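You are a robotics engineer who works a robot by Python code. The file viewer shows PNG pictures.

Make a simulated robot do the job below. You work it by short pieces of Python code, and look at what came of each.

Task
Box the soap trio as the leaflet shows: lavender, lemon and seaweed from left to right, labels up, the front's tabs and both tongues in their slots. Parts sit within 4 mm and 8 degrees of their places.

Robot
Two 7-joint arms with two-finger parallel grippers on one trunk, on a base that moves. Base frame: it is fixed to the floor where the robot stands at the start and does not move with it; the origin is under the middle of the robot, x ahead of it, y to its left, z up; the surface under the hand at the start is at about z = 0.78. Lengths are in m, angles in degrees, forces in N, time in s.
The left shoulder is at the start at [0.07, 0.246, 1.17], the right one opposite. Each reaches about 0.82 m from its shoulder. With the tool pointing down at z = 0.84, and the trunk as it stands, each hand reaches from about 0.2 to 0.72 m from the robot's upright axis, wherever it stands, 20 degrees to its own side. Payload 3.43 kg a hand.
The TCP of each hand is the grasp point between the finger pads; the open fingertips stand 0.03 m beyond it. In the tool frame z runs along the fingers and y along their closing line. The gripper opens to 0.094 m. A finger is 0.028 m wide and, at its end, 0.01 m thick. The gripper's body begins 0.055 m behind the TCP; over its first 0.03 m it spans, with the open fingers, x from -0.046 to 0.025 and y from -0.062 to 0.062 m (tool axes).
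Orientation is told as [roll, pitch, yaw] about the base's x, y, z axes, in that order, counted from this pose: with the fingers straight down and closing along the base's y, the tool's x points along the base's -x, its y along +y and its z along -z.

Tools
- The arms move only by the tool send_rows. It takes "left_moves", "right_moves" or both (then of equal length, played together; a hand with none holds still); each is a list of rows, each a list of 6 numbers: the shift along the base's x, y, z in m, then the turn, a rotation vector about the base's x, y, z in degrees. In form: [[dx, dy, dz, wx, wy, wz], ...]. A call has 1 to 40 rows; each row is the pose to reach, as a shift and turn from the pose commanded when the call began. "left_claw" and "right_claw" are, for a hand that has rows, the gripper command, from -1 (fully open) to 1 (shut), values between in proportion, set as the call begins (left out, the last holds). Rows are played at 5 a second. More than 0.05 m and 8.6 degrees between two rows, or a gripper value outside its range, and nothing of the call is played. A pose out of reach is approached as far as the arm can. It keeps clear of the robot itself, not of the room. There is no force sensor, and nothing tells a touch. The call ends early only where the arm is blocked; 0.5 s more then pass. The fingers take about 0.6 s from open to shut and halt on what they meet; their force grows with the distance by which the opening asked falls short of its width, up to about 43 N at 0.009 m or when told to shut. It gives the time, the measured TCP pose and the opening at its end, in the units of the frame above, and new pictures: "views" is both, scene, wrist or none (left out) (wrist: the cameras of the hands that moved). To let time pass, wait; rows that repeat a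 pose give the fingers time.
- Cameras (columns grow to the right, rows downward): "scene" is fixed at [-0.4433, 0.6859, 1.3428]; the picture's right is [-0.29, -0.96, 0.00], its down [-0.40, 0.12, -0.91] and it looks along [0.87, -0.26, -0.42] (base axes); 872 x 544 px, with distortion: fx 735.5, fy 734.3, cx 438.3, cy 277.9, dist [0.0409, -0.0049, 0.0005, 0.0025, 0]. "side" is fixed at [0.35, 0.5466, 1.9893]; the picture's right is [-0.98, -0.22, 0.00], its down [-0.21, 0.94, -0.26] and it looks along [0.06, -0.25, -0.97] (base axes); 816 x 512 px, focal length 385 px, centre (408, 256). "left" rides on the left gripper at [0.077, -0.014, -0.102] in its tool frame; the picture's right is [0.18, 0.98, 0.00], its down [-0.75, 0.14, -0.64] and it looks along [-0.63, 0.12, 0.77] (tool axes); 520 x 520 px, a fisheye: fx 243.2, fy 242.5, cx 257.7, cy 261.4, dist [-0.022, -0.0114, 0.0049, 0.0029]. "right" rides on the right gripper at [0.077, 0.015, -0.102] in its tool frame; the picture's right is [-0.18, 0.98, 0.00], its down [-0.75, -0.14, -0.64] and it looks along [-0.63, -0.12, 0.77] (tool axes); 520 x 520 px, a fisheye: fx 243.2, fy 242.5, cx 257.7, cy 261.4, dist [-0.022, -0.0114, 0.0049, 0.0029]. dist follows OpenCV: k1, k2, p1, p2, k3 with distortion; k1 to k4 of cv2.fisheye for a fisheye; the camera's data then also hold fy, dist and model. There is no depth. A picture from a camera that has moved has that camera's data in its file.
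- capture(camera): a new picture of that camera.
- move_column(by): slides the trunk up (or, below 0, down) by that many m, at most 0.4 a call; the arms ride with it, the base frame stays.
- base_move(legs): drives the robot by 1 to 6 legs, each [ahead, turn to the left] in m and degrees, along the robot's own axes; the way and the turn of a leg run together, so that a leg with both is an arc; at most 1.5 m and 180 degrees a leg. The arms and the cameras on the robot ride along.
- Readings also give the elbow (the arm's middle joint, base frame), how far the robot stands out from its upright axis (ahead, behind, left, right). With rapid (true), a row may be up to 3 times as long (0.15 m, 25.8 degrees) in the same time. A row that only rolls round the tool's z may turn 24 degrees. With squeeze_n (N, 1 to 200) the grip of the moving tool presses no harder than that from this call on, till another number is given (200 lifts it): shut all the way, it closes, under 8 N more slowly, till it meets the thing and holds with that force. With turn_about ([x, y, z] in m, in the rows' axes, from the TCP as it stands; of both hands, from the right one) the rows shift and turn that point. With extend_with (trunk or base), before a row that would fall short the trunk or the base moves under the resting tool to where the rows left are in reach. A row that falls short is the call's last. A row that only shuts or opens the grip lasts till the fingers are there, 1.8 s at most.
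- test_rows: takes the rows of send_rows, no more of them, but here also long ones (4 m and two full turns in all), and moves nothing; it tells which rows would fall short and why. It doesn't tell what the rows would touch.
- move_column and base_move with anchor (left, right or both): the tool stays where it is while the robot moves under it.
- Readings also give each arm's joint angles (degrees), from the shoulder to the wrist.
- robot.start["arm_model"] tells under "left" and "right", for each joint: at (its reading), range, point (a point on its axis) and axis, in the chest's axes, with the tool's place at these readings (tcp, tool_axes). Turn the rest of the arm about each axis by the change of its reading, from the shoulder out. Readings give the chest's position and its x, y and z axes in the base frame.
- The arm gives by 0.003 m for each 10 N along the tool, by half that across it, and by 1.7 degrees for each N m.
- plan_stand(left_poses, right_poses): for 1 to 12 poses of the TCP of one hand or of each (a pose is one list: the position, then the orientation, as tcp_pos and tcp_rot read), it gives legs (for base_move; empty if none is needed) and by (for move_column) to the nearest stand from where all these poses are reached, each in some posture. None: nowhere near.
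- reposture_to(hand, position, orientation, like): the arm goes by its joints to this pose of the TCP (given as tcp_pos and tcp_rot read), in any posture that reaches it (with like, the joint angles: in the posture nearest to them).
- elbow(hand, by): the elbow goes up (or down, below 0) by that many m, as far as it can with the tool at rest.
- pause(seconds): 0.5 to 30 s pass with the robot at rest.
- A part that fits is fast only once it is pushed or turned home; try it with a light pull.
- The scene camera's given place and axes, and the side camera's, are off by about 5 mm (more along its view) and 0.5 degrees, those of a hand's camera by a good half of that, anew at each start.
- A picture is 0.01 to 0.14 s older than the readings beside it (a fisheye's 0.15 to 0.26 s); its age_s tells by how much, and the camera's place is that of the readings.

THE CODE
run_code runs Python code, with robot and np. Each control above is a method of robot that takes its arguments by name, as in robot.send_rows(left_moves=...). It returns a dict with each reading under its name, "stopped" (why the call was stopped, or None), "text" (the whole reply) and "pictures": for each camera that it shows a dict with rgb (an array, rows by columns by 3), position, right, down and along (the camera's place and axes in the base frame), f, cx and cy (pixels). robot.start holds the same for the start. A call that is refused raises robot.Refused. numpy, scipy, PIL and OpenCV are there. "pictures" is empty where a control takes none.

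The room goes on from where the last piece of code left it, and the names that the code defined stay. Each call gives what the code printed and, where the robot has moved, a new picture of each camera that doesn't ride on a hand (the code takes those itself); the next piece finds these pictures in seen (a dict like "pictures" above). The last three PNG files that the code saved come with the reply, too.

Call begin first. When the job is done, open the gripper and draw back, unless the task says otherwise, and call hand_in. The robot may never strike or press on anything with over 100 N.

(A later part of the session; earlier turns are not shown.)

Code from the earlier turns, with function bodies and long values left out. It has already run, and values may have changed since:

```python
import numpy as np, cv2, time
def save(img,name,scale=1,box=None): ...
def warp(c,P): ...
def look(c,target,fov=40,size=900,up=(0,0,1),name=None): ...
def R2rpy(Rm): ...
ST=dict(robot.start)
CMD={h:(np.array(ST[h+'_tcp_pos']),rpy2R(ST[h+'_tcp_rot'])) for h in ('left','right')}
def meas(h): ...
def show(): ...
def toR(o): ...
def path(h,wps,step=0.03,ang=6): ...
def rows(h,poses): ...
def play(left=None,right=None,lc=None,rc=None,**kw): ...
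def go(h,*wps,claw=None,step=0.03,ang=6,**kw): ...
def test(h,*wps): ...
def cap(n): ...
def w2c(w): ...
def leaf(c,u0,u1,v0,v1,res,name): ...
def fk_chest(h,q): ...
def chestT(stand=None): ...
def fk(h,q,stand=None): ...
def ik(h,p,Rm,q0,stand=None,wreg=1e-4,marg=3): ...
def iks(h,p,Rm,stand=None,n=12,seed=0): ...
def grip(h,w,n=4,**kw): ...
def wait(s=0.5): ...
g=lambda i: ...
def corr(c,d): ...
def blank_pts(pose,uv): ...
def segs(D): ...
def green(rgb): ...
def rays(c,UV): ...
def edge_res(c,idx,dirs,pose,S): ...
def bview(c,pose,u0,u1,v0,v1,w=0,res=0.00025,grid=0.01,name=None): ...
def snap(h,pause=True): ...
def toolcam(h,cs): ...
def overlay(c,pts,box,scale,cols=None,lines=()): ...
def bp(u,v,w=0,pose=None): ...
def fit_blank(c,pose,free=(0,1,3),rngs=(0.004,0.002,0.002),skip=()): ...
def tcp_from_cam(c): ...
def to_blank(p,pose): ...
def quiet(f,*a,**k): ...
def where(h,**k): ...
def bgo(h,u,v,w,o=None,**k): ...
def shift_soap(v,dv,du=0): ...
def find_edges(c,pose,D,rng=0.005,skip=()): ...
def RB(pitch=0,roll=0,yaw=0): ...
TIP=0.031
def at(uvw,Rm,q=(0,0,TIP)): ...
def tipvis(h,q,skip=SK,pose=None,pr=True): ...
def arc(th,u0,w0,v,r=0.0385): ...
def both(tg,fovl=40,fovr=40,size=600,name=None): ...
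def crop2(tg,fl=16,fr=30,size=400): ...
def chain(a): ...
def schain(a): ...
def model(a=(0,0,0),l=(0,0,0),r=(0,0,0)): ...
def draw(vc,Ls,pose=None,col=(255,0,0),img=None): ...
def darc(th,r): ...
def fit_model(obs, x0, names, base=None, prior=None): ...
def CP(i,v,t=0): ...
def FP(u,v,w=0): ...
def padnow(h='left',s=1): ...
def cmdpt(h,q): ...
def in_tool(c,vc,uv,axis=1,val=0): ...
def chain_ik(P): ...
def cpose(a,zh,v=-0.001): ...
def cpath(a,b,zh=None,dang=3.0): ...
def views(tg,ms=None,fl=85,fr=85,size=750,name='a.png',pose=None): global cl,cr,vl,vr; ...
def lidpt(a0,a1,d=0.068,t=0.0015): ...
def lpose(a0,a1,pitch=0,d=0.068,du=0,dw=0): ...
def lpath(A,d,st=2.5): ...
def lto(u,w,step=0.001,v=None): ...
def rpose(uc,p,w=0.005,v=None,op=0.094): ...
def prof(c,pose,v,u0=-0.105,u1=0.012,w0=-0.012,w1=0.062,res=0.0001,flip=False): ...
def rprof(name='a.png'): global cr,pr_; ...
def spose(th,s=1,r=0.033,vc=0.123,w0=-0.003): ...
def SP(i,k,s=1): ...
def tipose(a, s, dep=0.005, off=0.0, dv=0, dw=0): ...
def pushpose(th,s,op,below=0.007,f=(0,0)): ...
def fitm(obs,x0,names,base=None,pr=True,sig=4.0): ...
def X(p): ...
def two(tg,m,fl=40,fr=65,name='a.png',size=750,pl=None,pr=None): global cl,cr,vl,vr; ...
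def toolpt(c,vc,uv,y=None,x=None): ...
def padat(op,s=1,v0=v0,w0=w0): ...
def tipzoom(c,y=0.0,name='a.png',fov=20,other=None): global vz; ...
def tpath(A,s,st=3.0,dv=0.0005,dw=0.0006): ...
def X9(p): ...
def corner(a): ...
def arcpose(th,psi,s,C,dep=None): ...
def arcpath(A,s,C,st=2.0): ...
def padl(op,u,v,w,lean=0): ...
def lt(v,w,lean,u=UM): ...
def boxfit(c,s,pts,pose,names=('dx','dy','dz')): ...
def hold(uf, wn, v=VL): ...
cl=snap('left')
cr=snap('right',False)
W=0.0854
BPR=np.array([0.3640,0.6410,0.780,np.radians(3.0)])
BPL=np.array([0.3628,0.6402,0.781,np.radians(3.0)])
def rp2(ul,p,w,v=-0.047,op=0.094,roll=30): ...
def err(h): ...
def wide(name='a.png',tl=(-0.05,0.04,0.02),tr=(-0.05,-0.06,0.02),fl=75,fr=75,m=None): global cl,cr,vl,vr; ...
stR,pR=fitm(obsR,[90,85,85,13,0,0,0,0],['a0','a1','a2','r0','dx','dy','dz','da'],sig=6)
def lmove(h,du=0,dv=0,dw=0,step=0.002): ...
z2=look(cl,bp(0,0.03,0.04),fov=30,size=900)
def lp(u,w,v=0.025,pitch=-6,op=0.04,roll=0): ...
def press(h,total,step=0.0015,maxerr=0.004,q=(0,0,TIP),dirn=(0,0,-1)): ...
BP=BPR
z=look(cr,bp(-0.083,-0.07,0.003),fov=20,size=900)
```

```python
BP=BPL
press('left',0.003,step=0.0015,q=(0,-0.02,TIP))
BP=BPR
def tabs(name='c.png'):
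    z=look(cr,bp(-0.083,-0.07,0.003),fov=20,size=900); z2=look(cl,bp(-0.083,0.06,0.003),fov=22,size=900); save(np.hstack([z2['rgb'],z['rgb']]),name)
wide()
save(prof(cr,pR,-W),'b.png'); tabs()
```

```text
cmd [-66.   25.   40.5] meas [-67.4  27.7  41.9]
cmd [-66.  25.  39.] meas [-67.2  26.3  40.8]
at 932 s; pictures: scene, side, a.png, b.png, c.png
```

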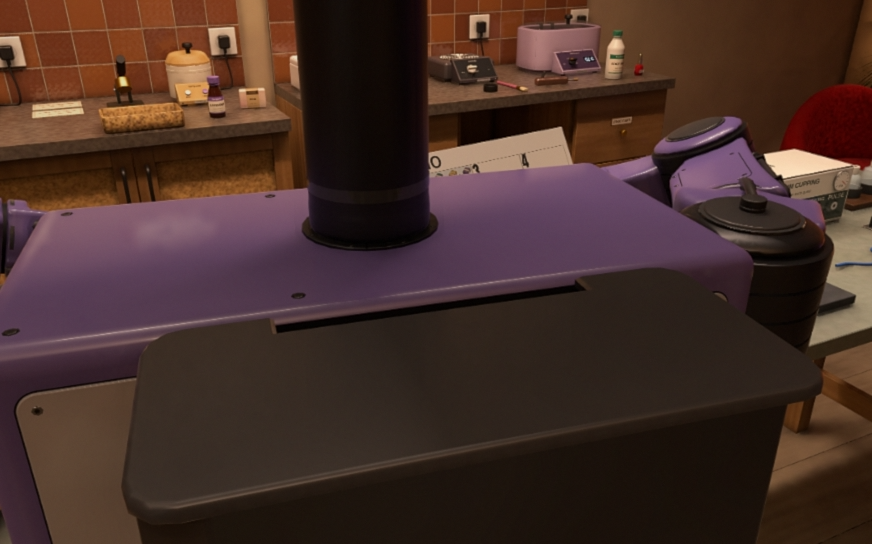

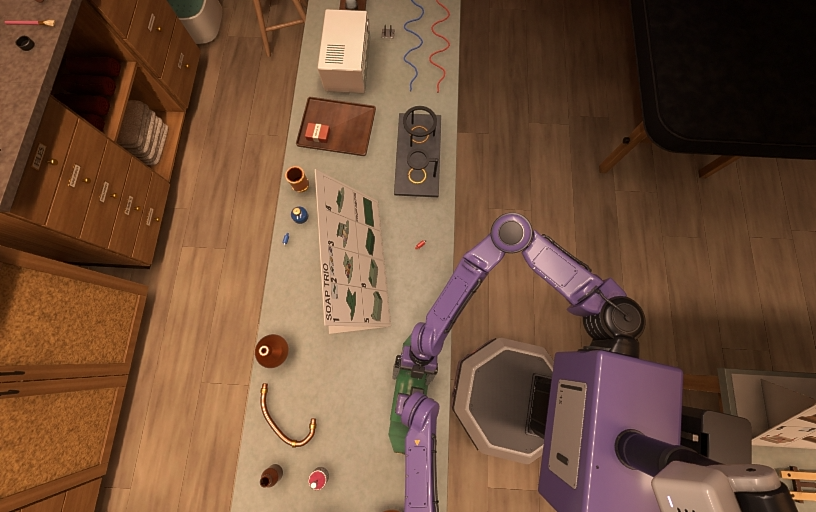

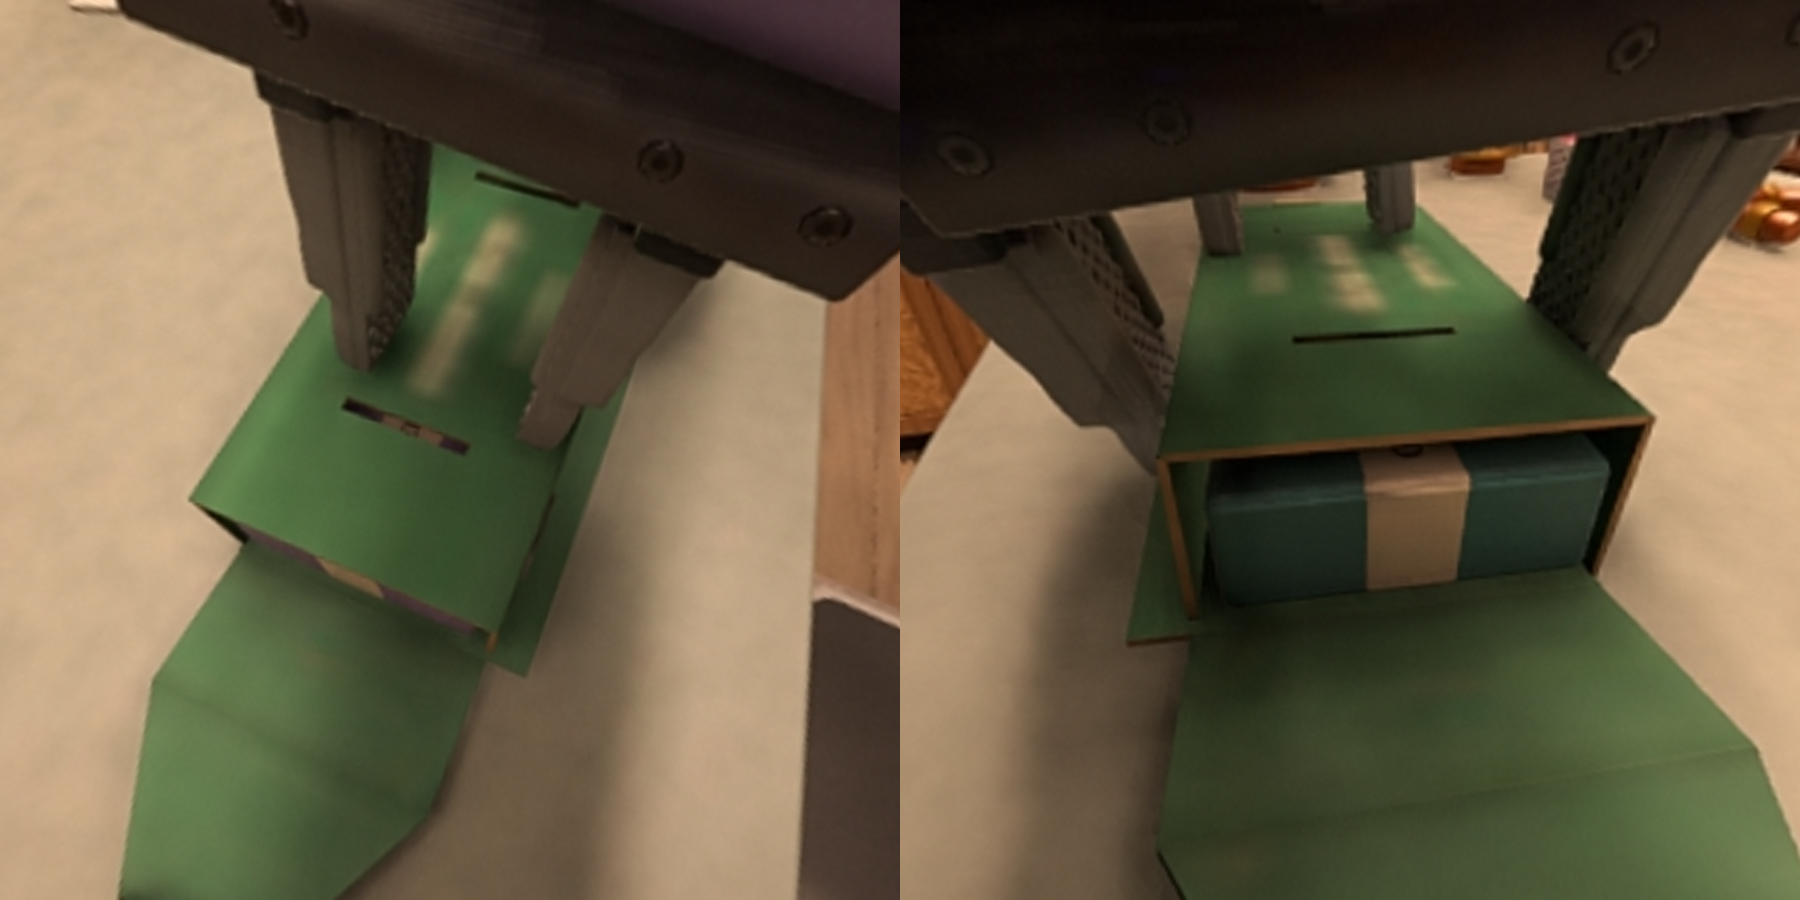

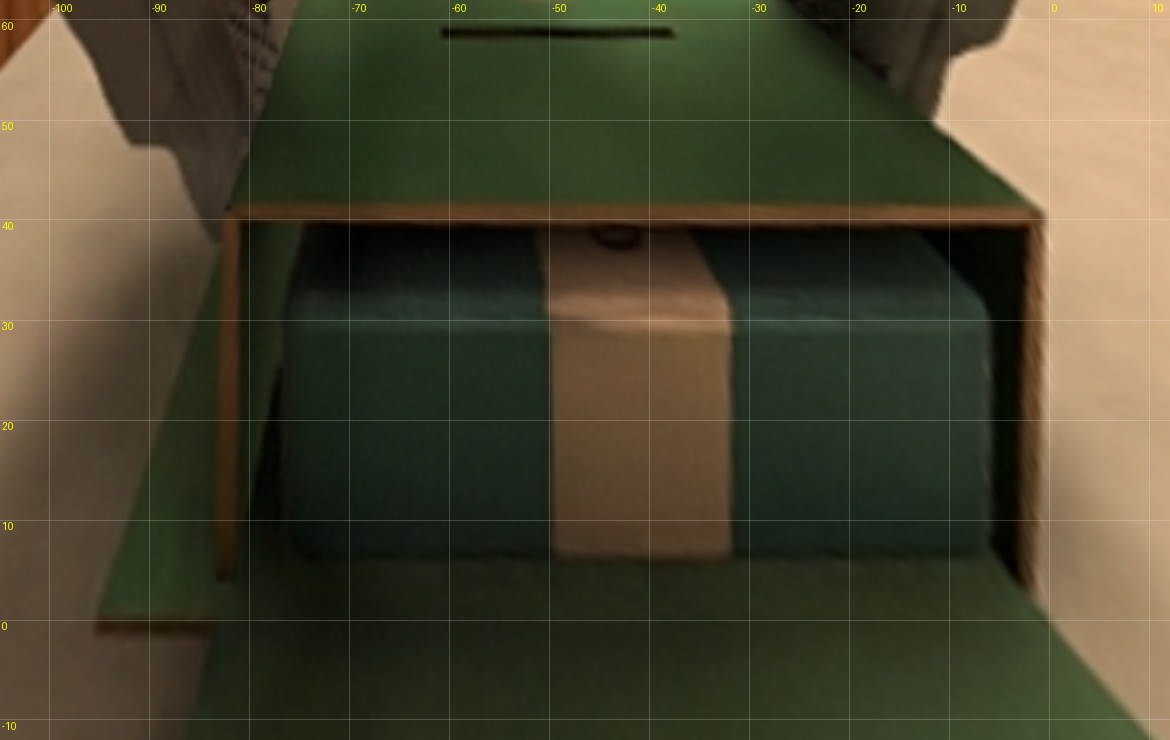

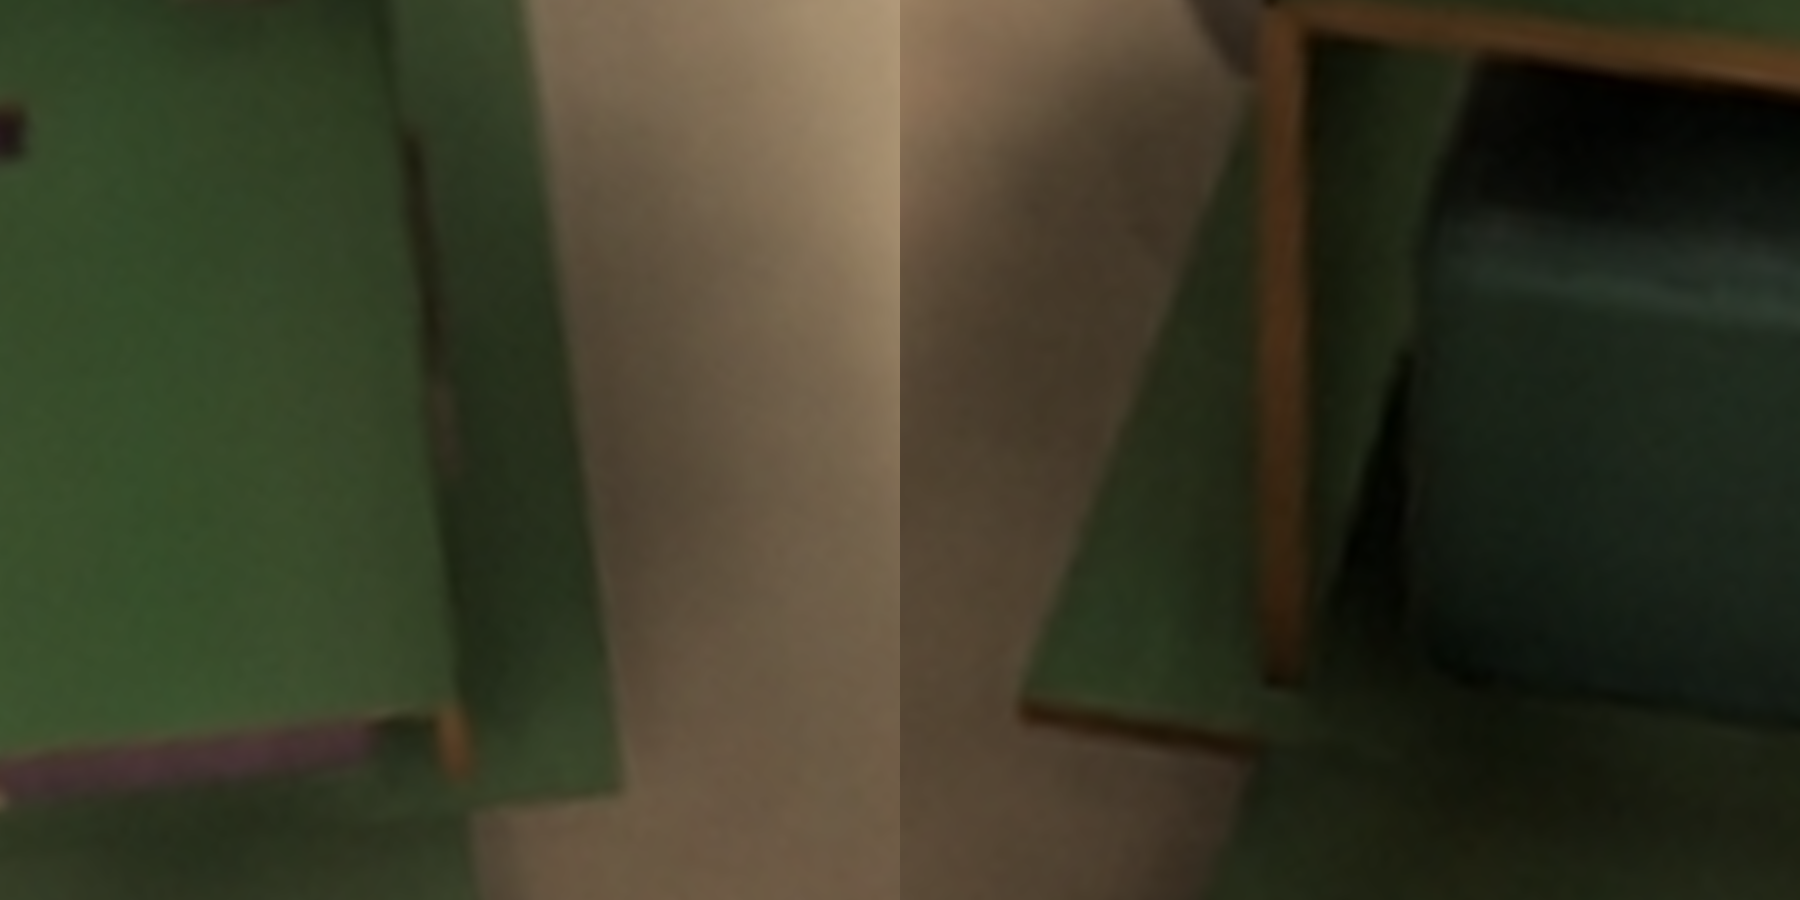

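```python
BP=BPL
press('left',0.003,step=0.0015,q=(0,-0.02,TIP))
BP=BPR
wide()
def edge_h(c,pose,v,us,w0=0.034,w1=0.046):
    ws=np.arange(w0,w1,0.00005); out=[]
    for u in us:
        U,Wg=np.meshgrid(u+np.linspace(-0.003,0.003,31),ws)
        im=warp(c,blank_pts(pose,np.stack([U,U*0+v,Wg],-1))).astype(float)
        s=(im[...,0]-im[...,1]*0.7).mean(1); s=s-np.median(s); s[s<s.max()*0.4]=0
        out.append((s*ws).sum()/s.sum()*1000)
    return np.round(out,2)
print(edge_h(cr,pR,-W,[-0.075,-0.06,-0.025,-0.01]))
save(prof(cr,pR,-W),'b.png'); tabs()
```

```text
cmd [-66.   25.   37.5] meas [-67.3  26.2  40.3]
cmd [-66.  25.  36.] meas [-67.7  26.   39.2]
[40.62 40.59 40.52 40.51]
at 933 s; pictures: scene, side, a.png, b.png, c.png
```

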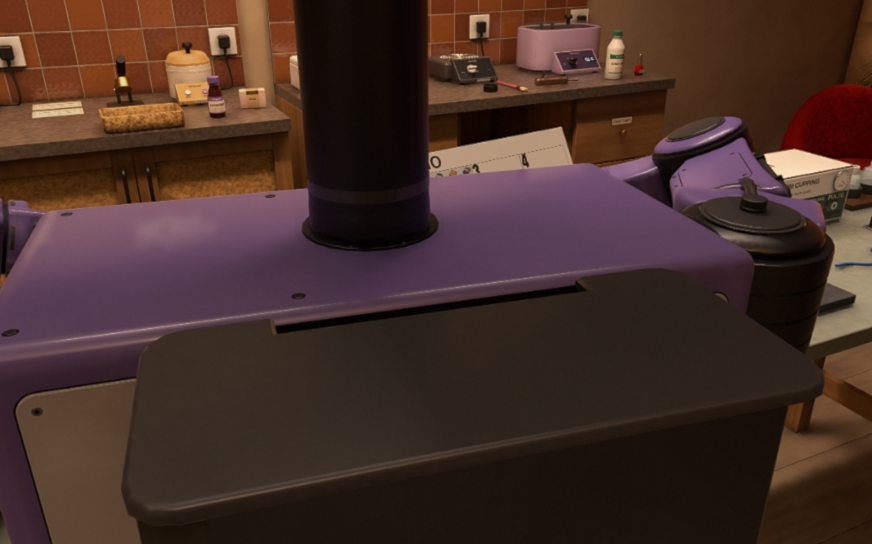

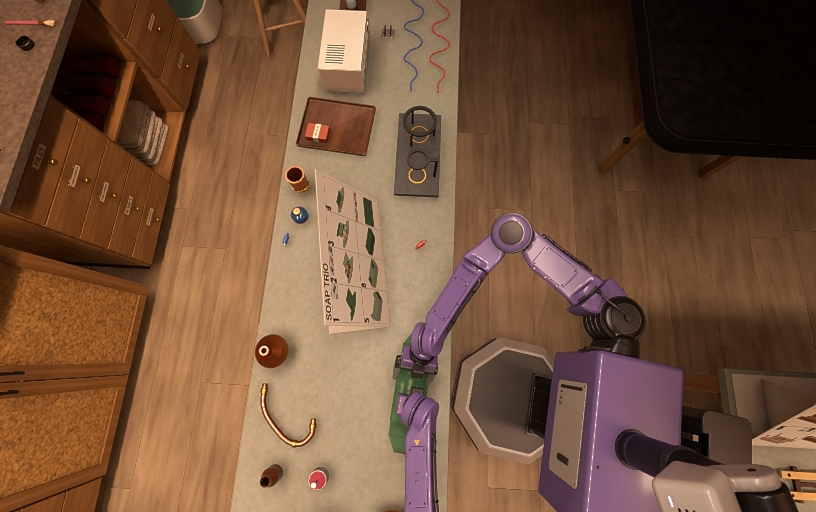

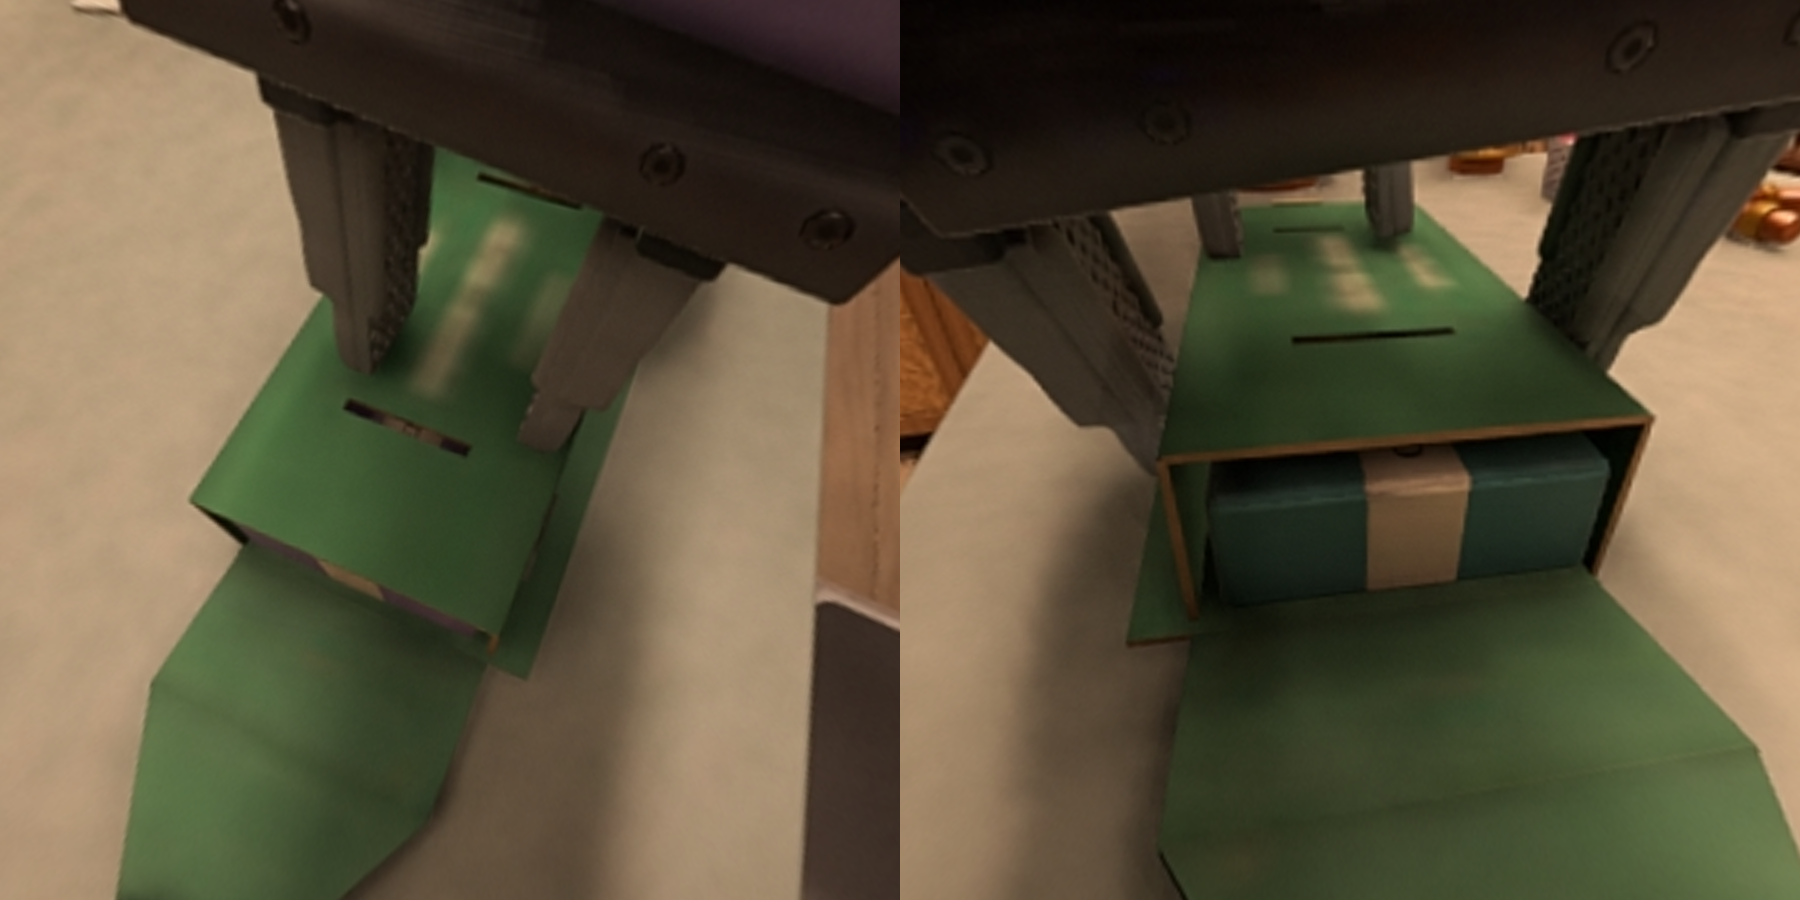

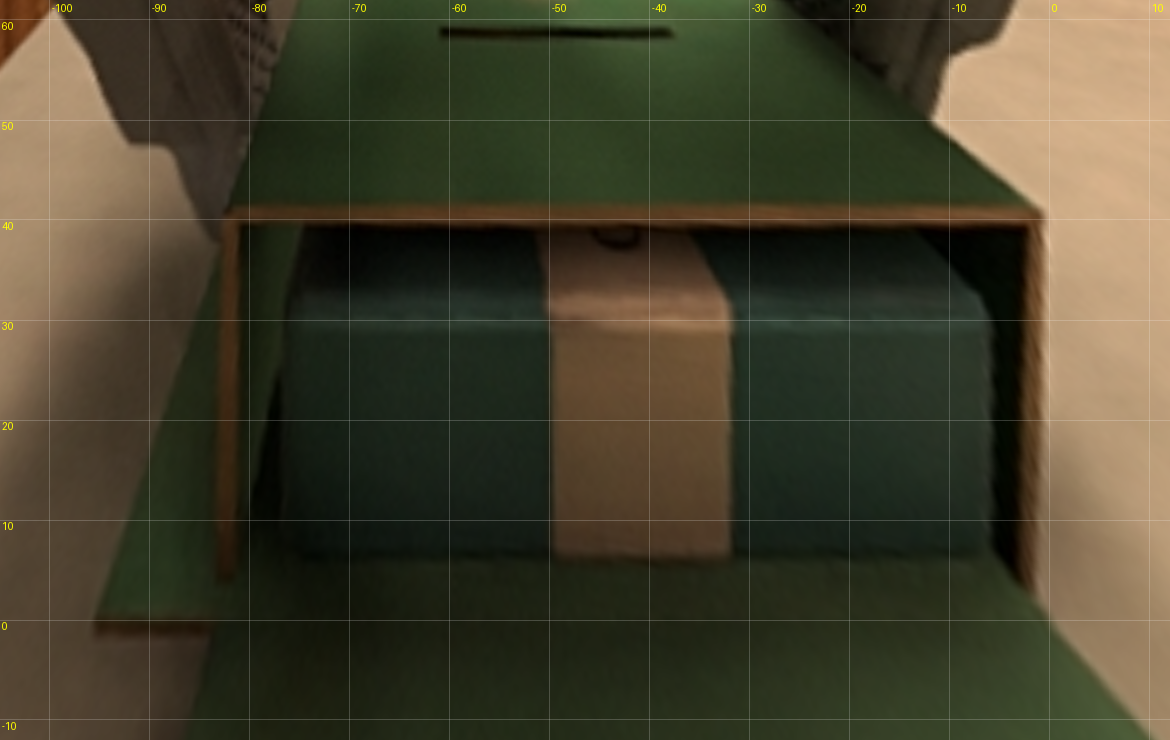

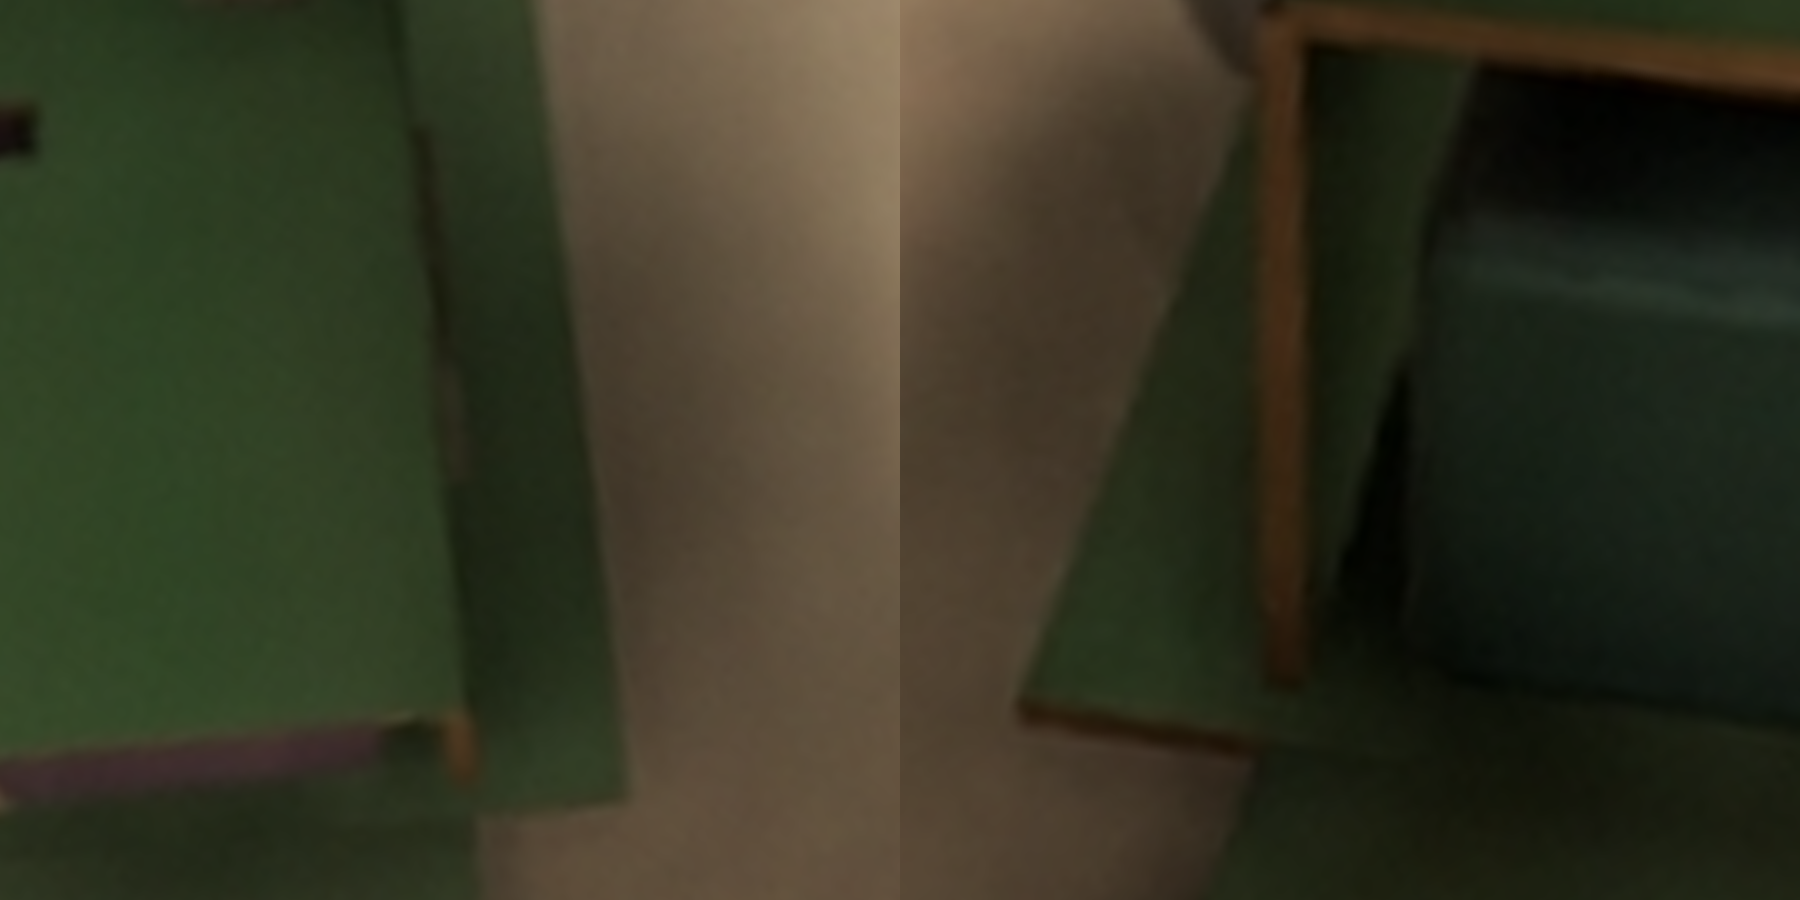

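```python
BP=BPL
press('left',0.0025,step=0.00125,q=(0,-0.02,TIP),maxerr=0.006)
BP=BPR
cr=snap('right'); print(edge_h(cr,pR,-W,[-0.075,-0.06,-0.025,-0.01]))
grip('right',0.094,n=5)
wide()
print(edge_h(cr,pR,-W,[-0.075,-0.06,-0.025,-0.01]))
save(prof(cr,pR,-W),'b.png'); tabs()
```

```text
cmd [-66.   25.   34.8] meas [-67.6  26.   39. ]
cmd [-66.   25.   33.5] meas [-67.7  25.9  39. ]
[40.52 40.5  40.45 40.44]
[41.32 41.29 41.21 41.16]
at 937 s; pictures: scene, side, a.png, b.png, c.png
```

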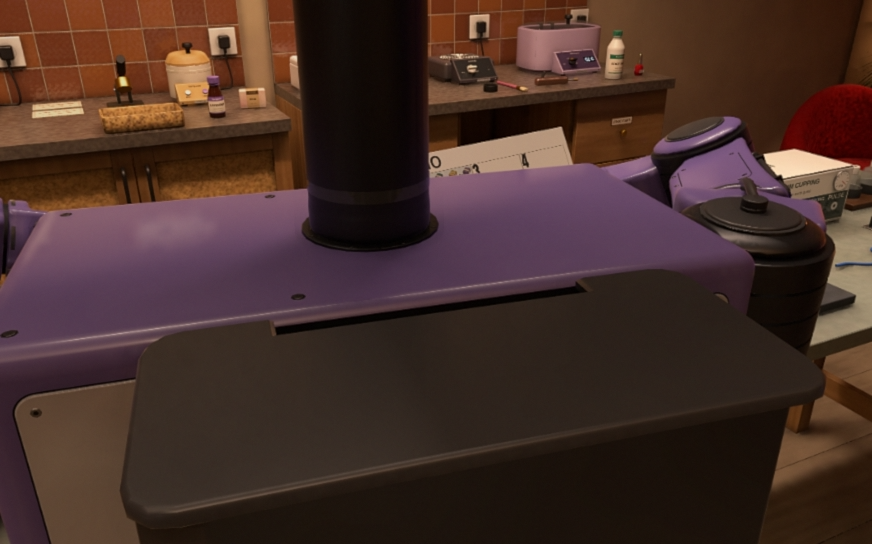

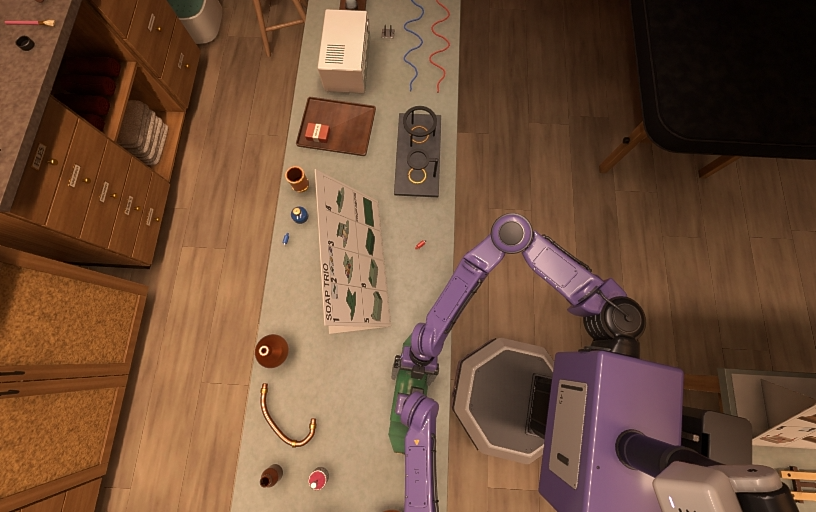

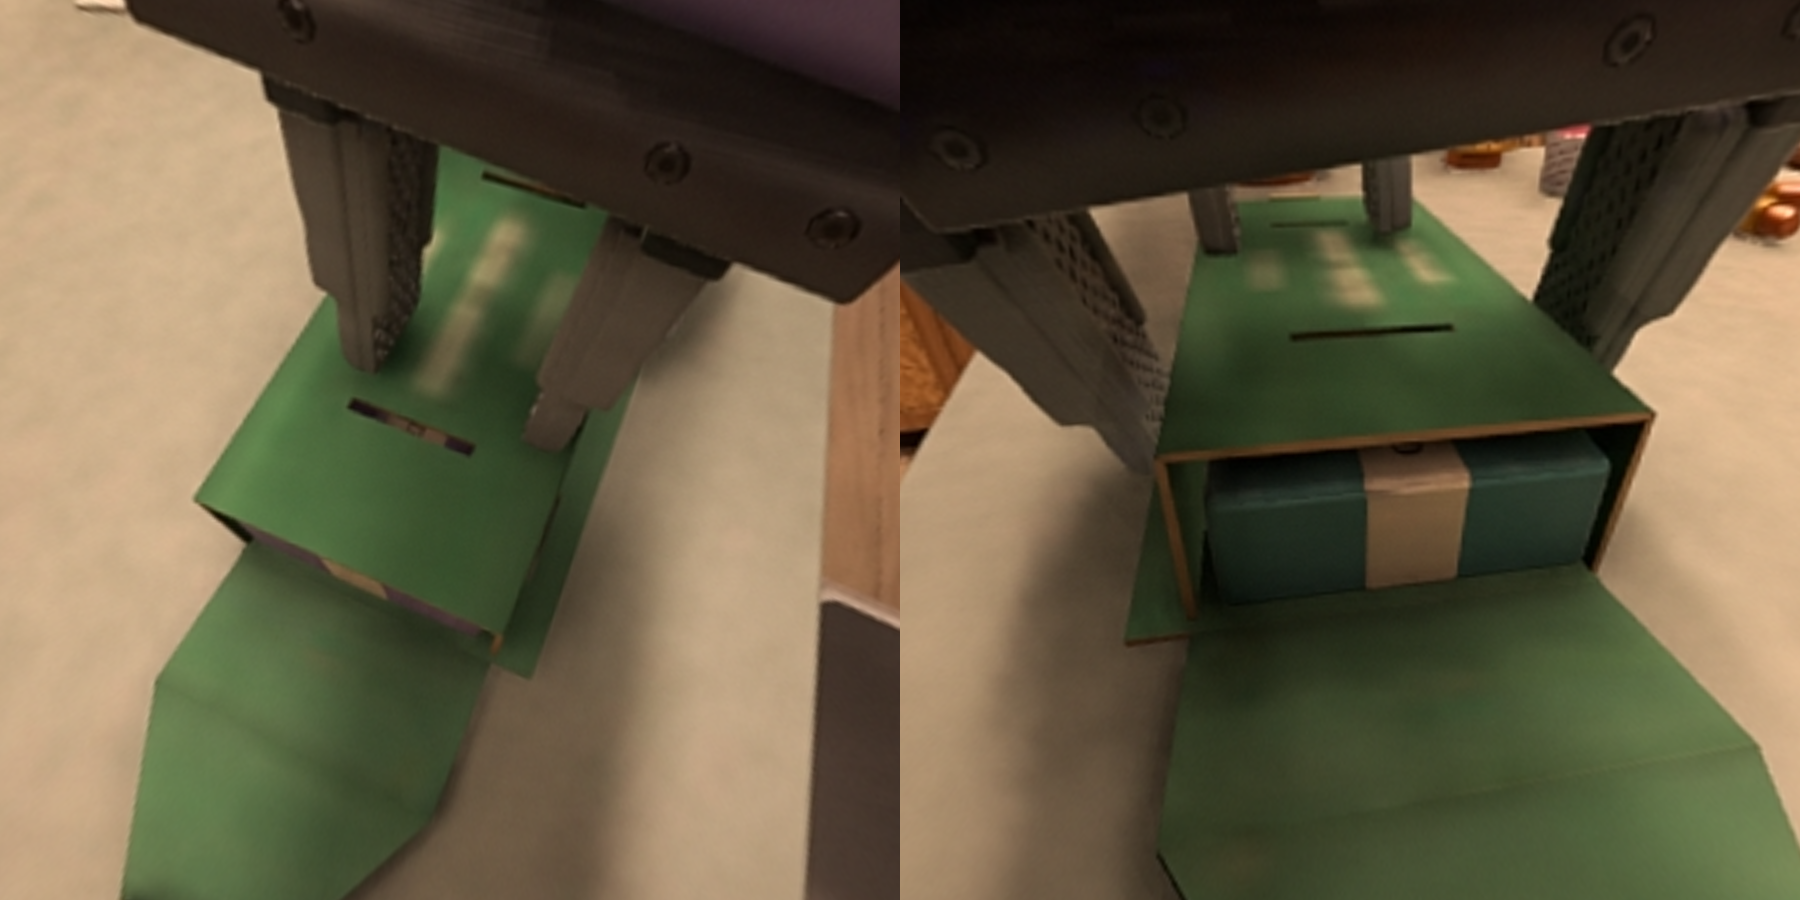

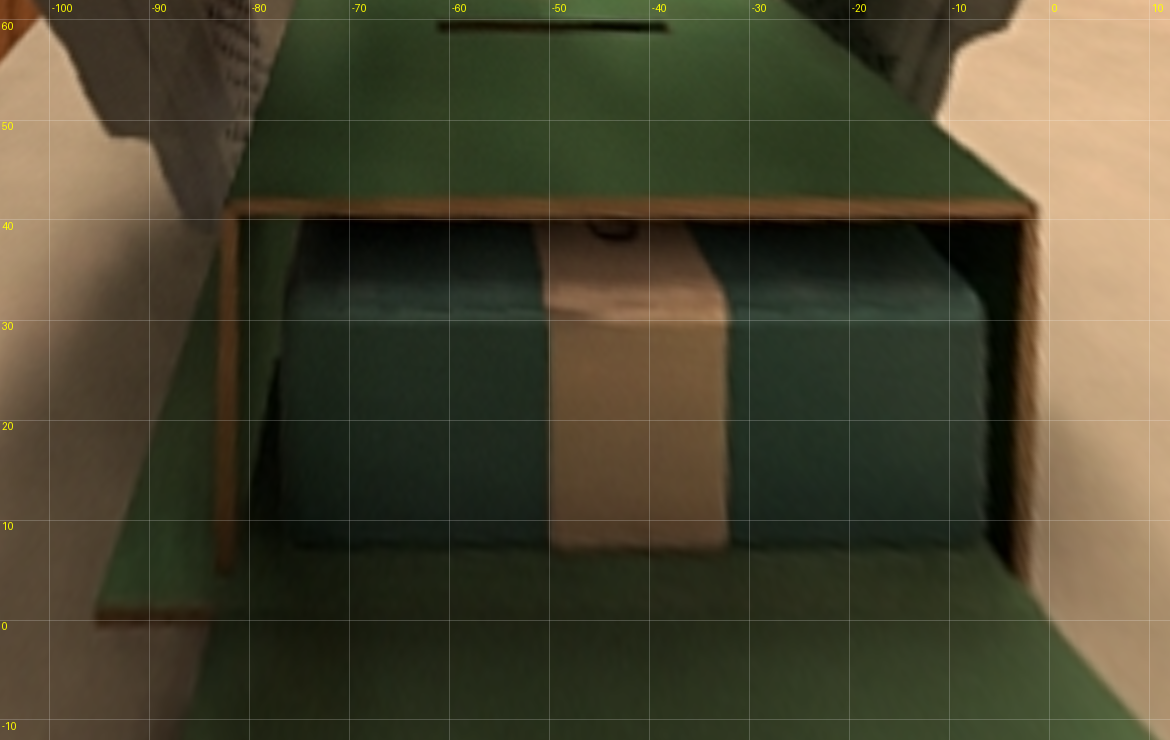

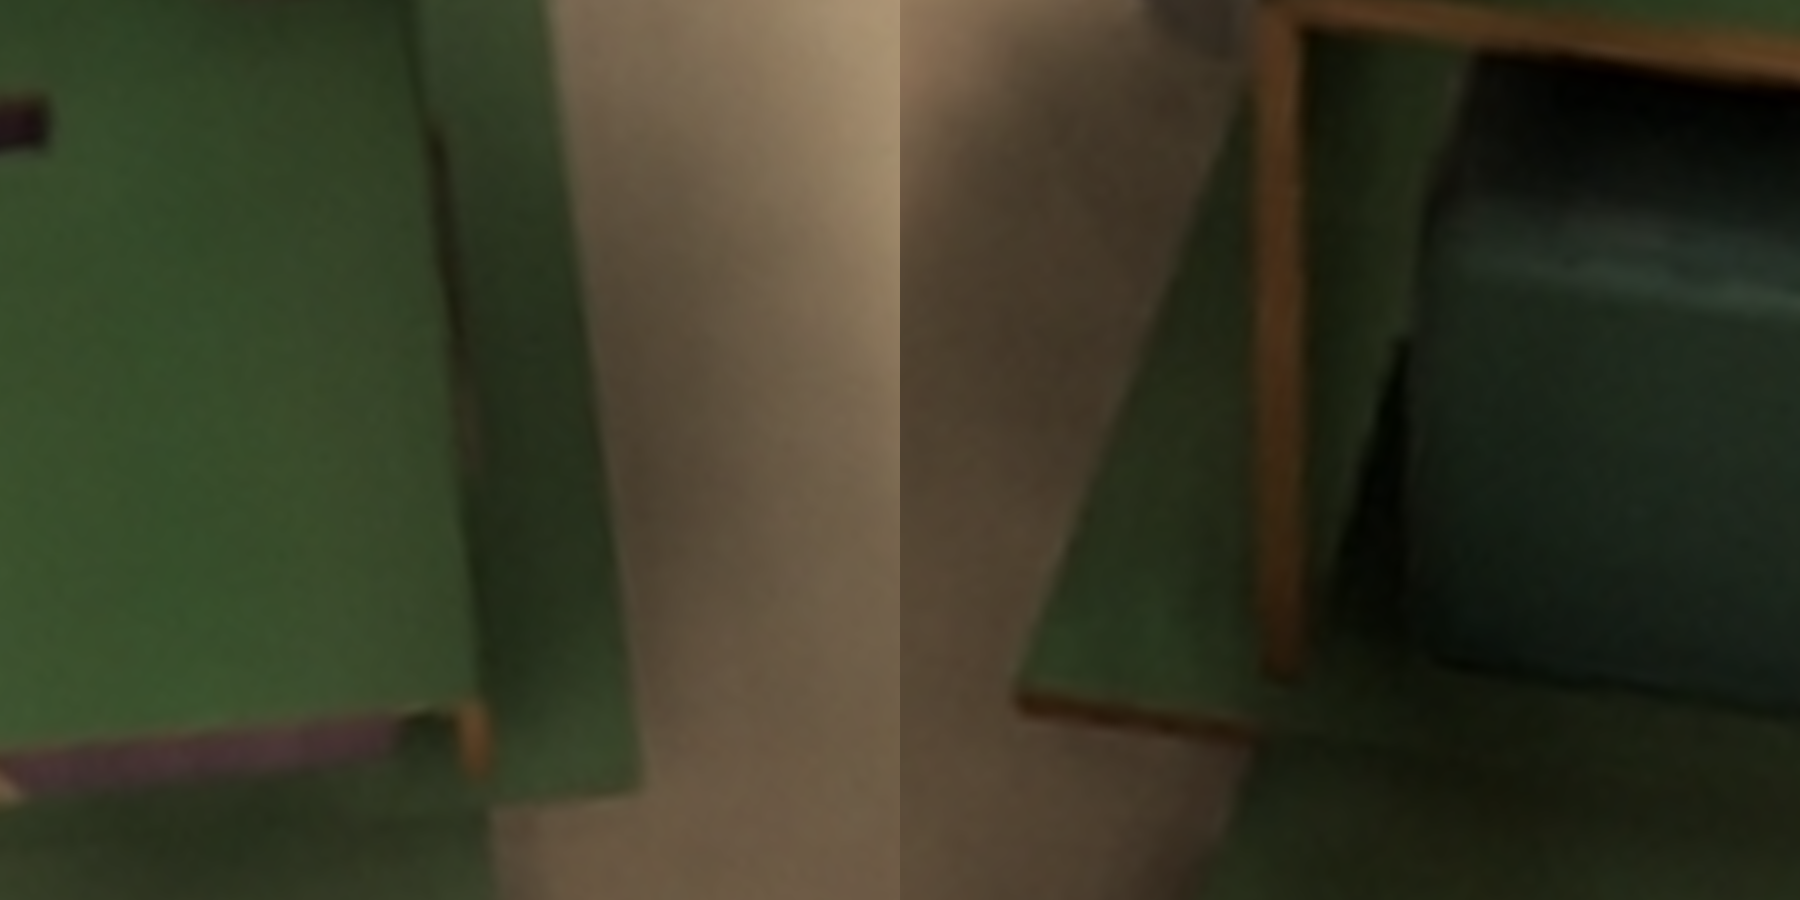

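```python
BP=BPL
lmove('left',dw=0.005,step=0.001); cr=snap('right'); print(edge_h(cr,pR,-W,[-0.075,-0.06,-0.025,-0.01],w1=0.05))
lmove('left',dw=0.005,step=0.001)
BP=BPR
wait(2)
wide()
print(edge_h(cr,pR,-W,[-0.075,-0.06,-0.025,-0.01],w1=0.05))
save(prof(cr,pR,-W),'b.png'); tabs()
```

```text
[40.38 40.31 40.19 42.71]
[40.45 40.38 40.28 41.6 ]
at 943 s; pictures: scene, side, a.png, b.png, c.png
```

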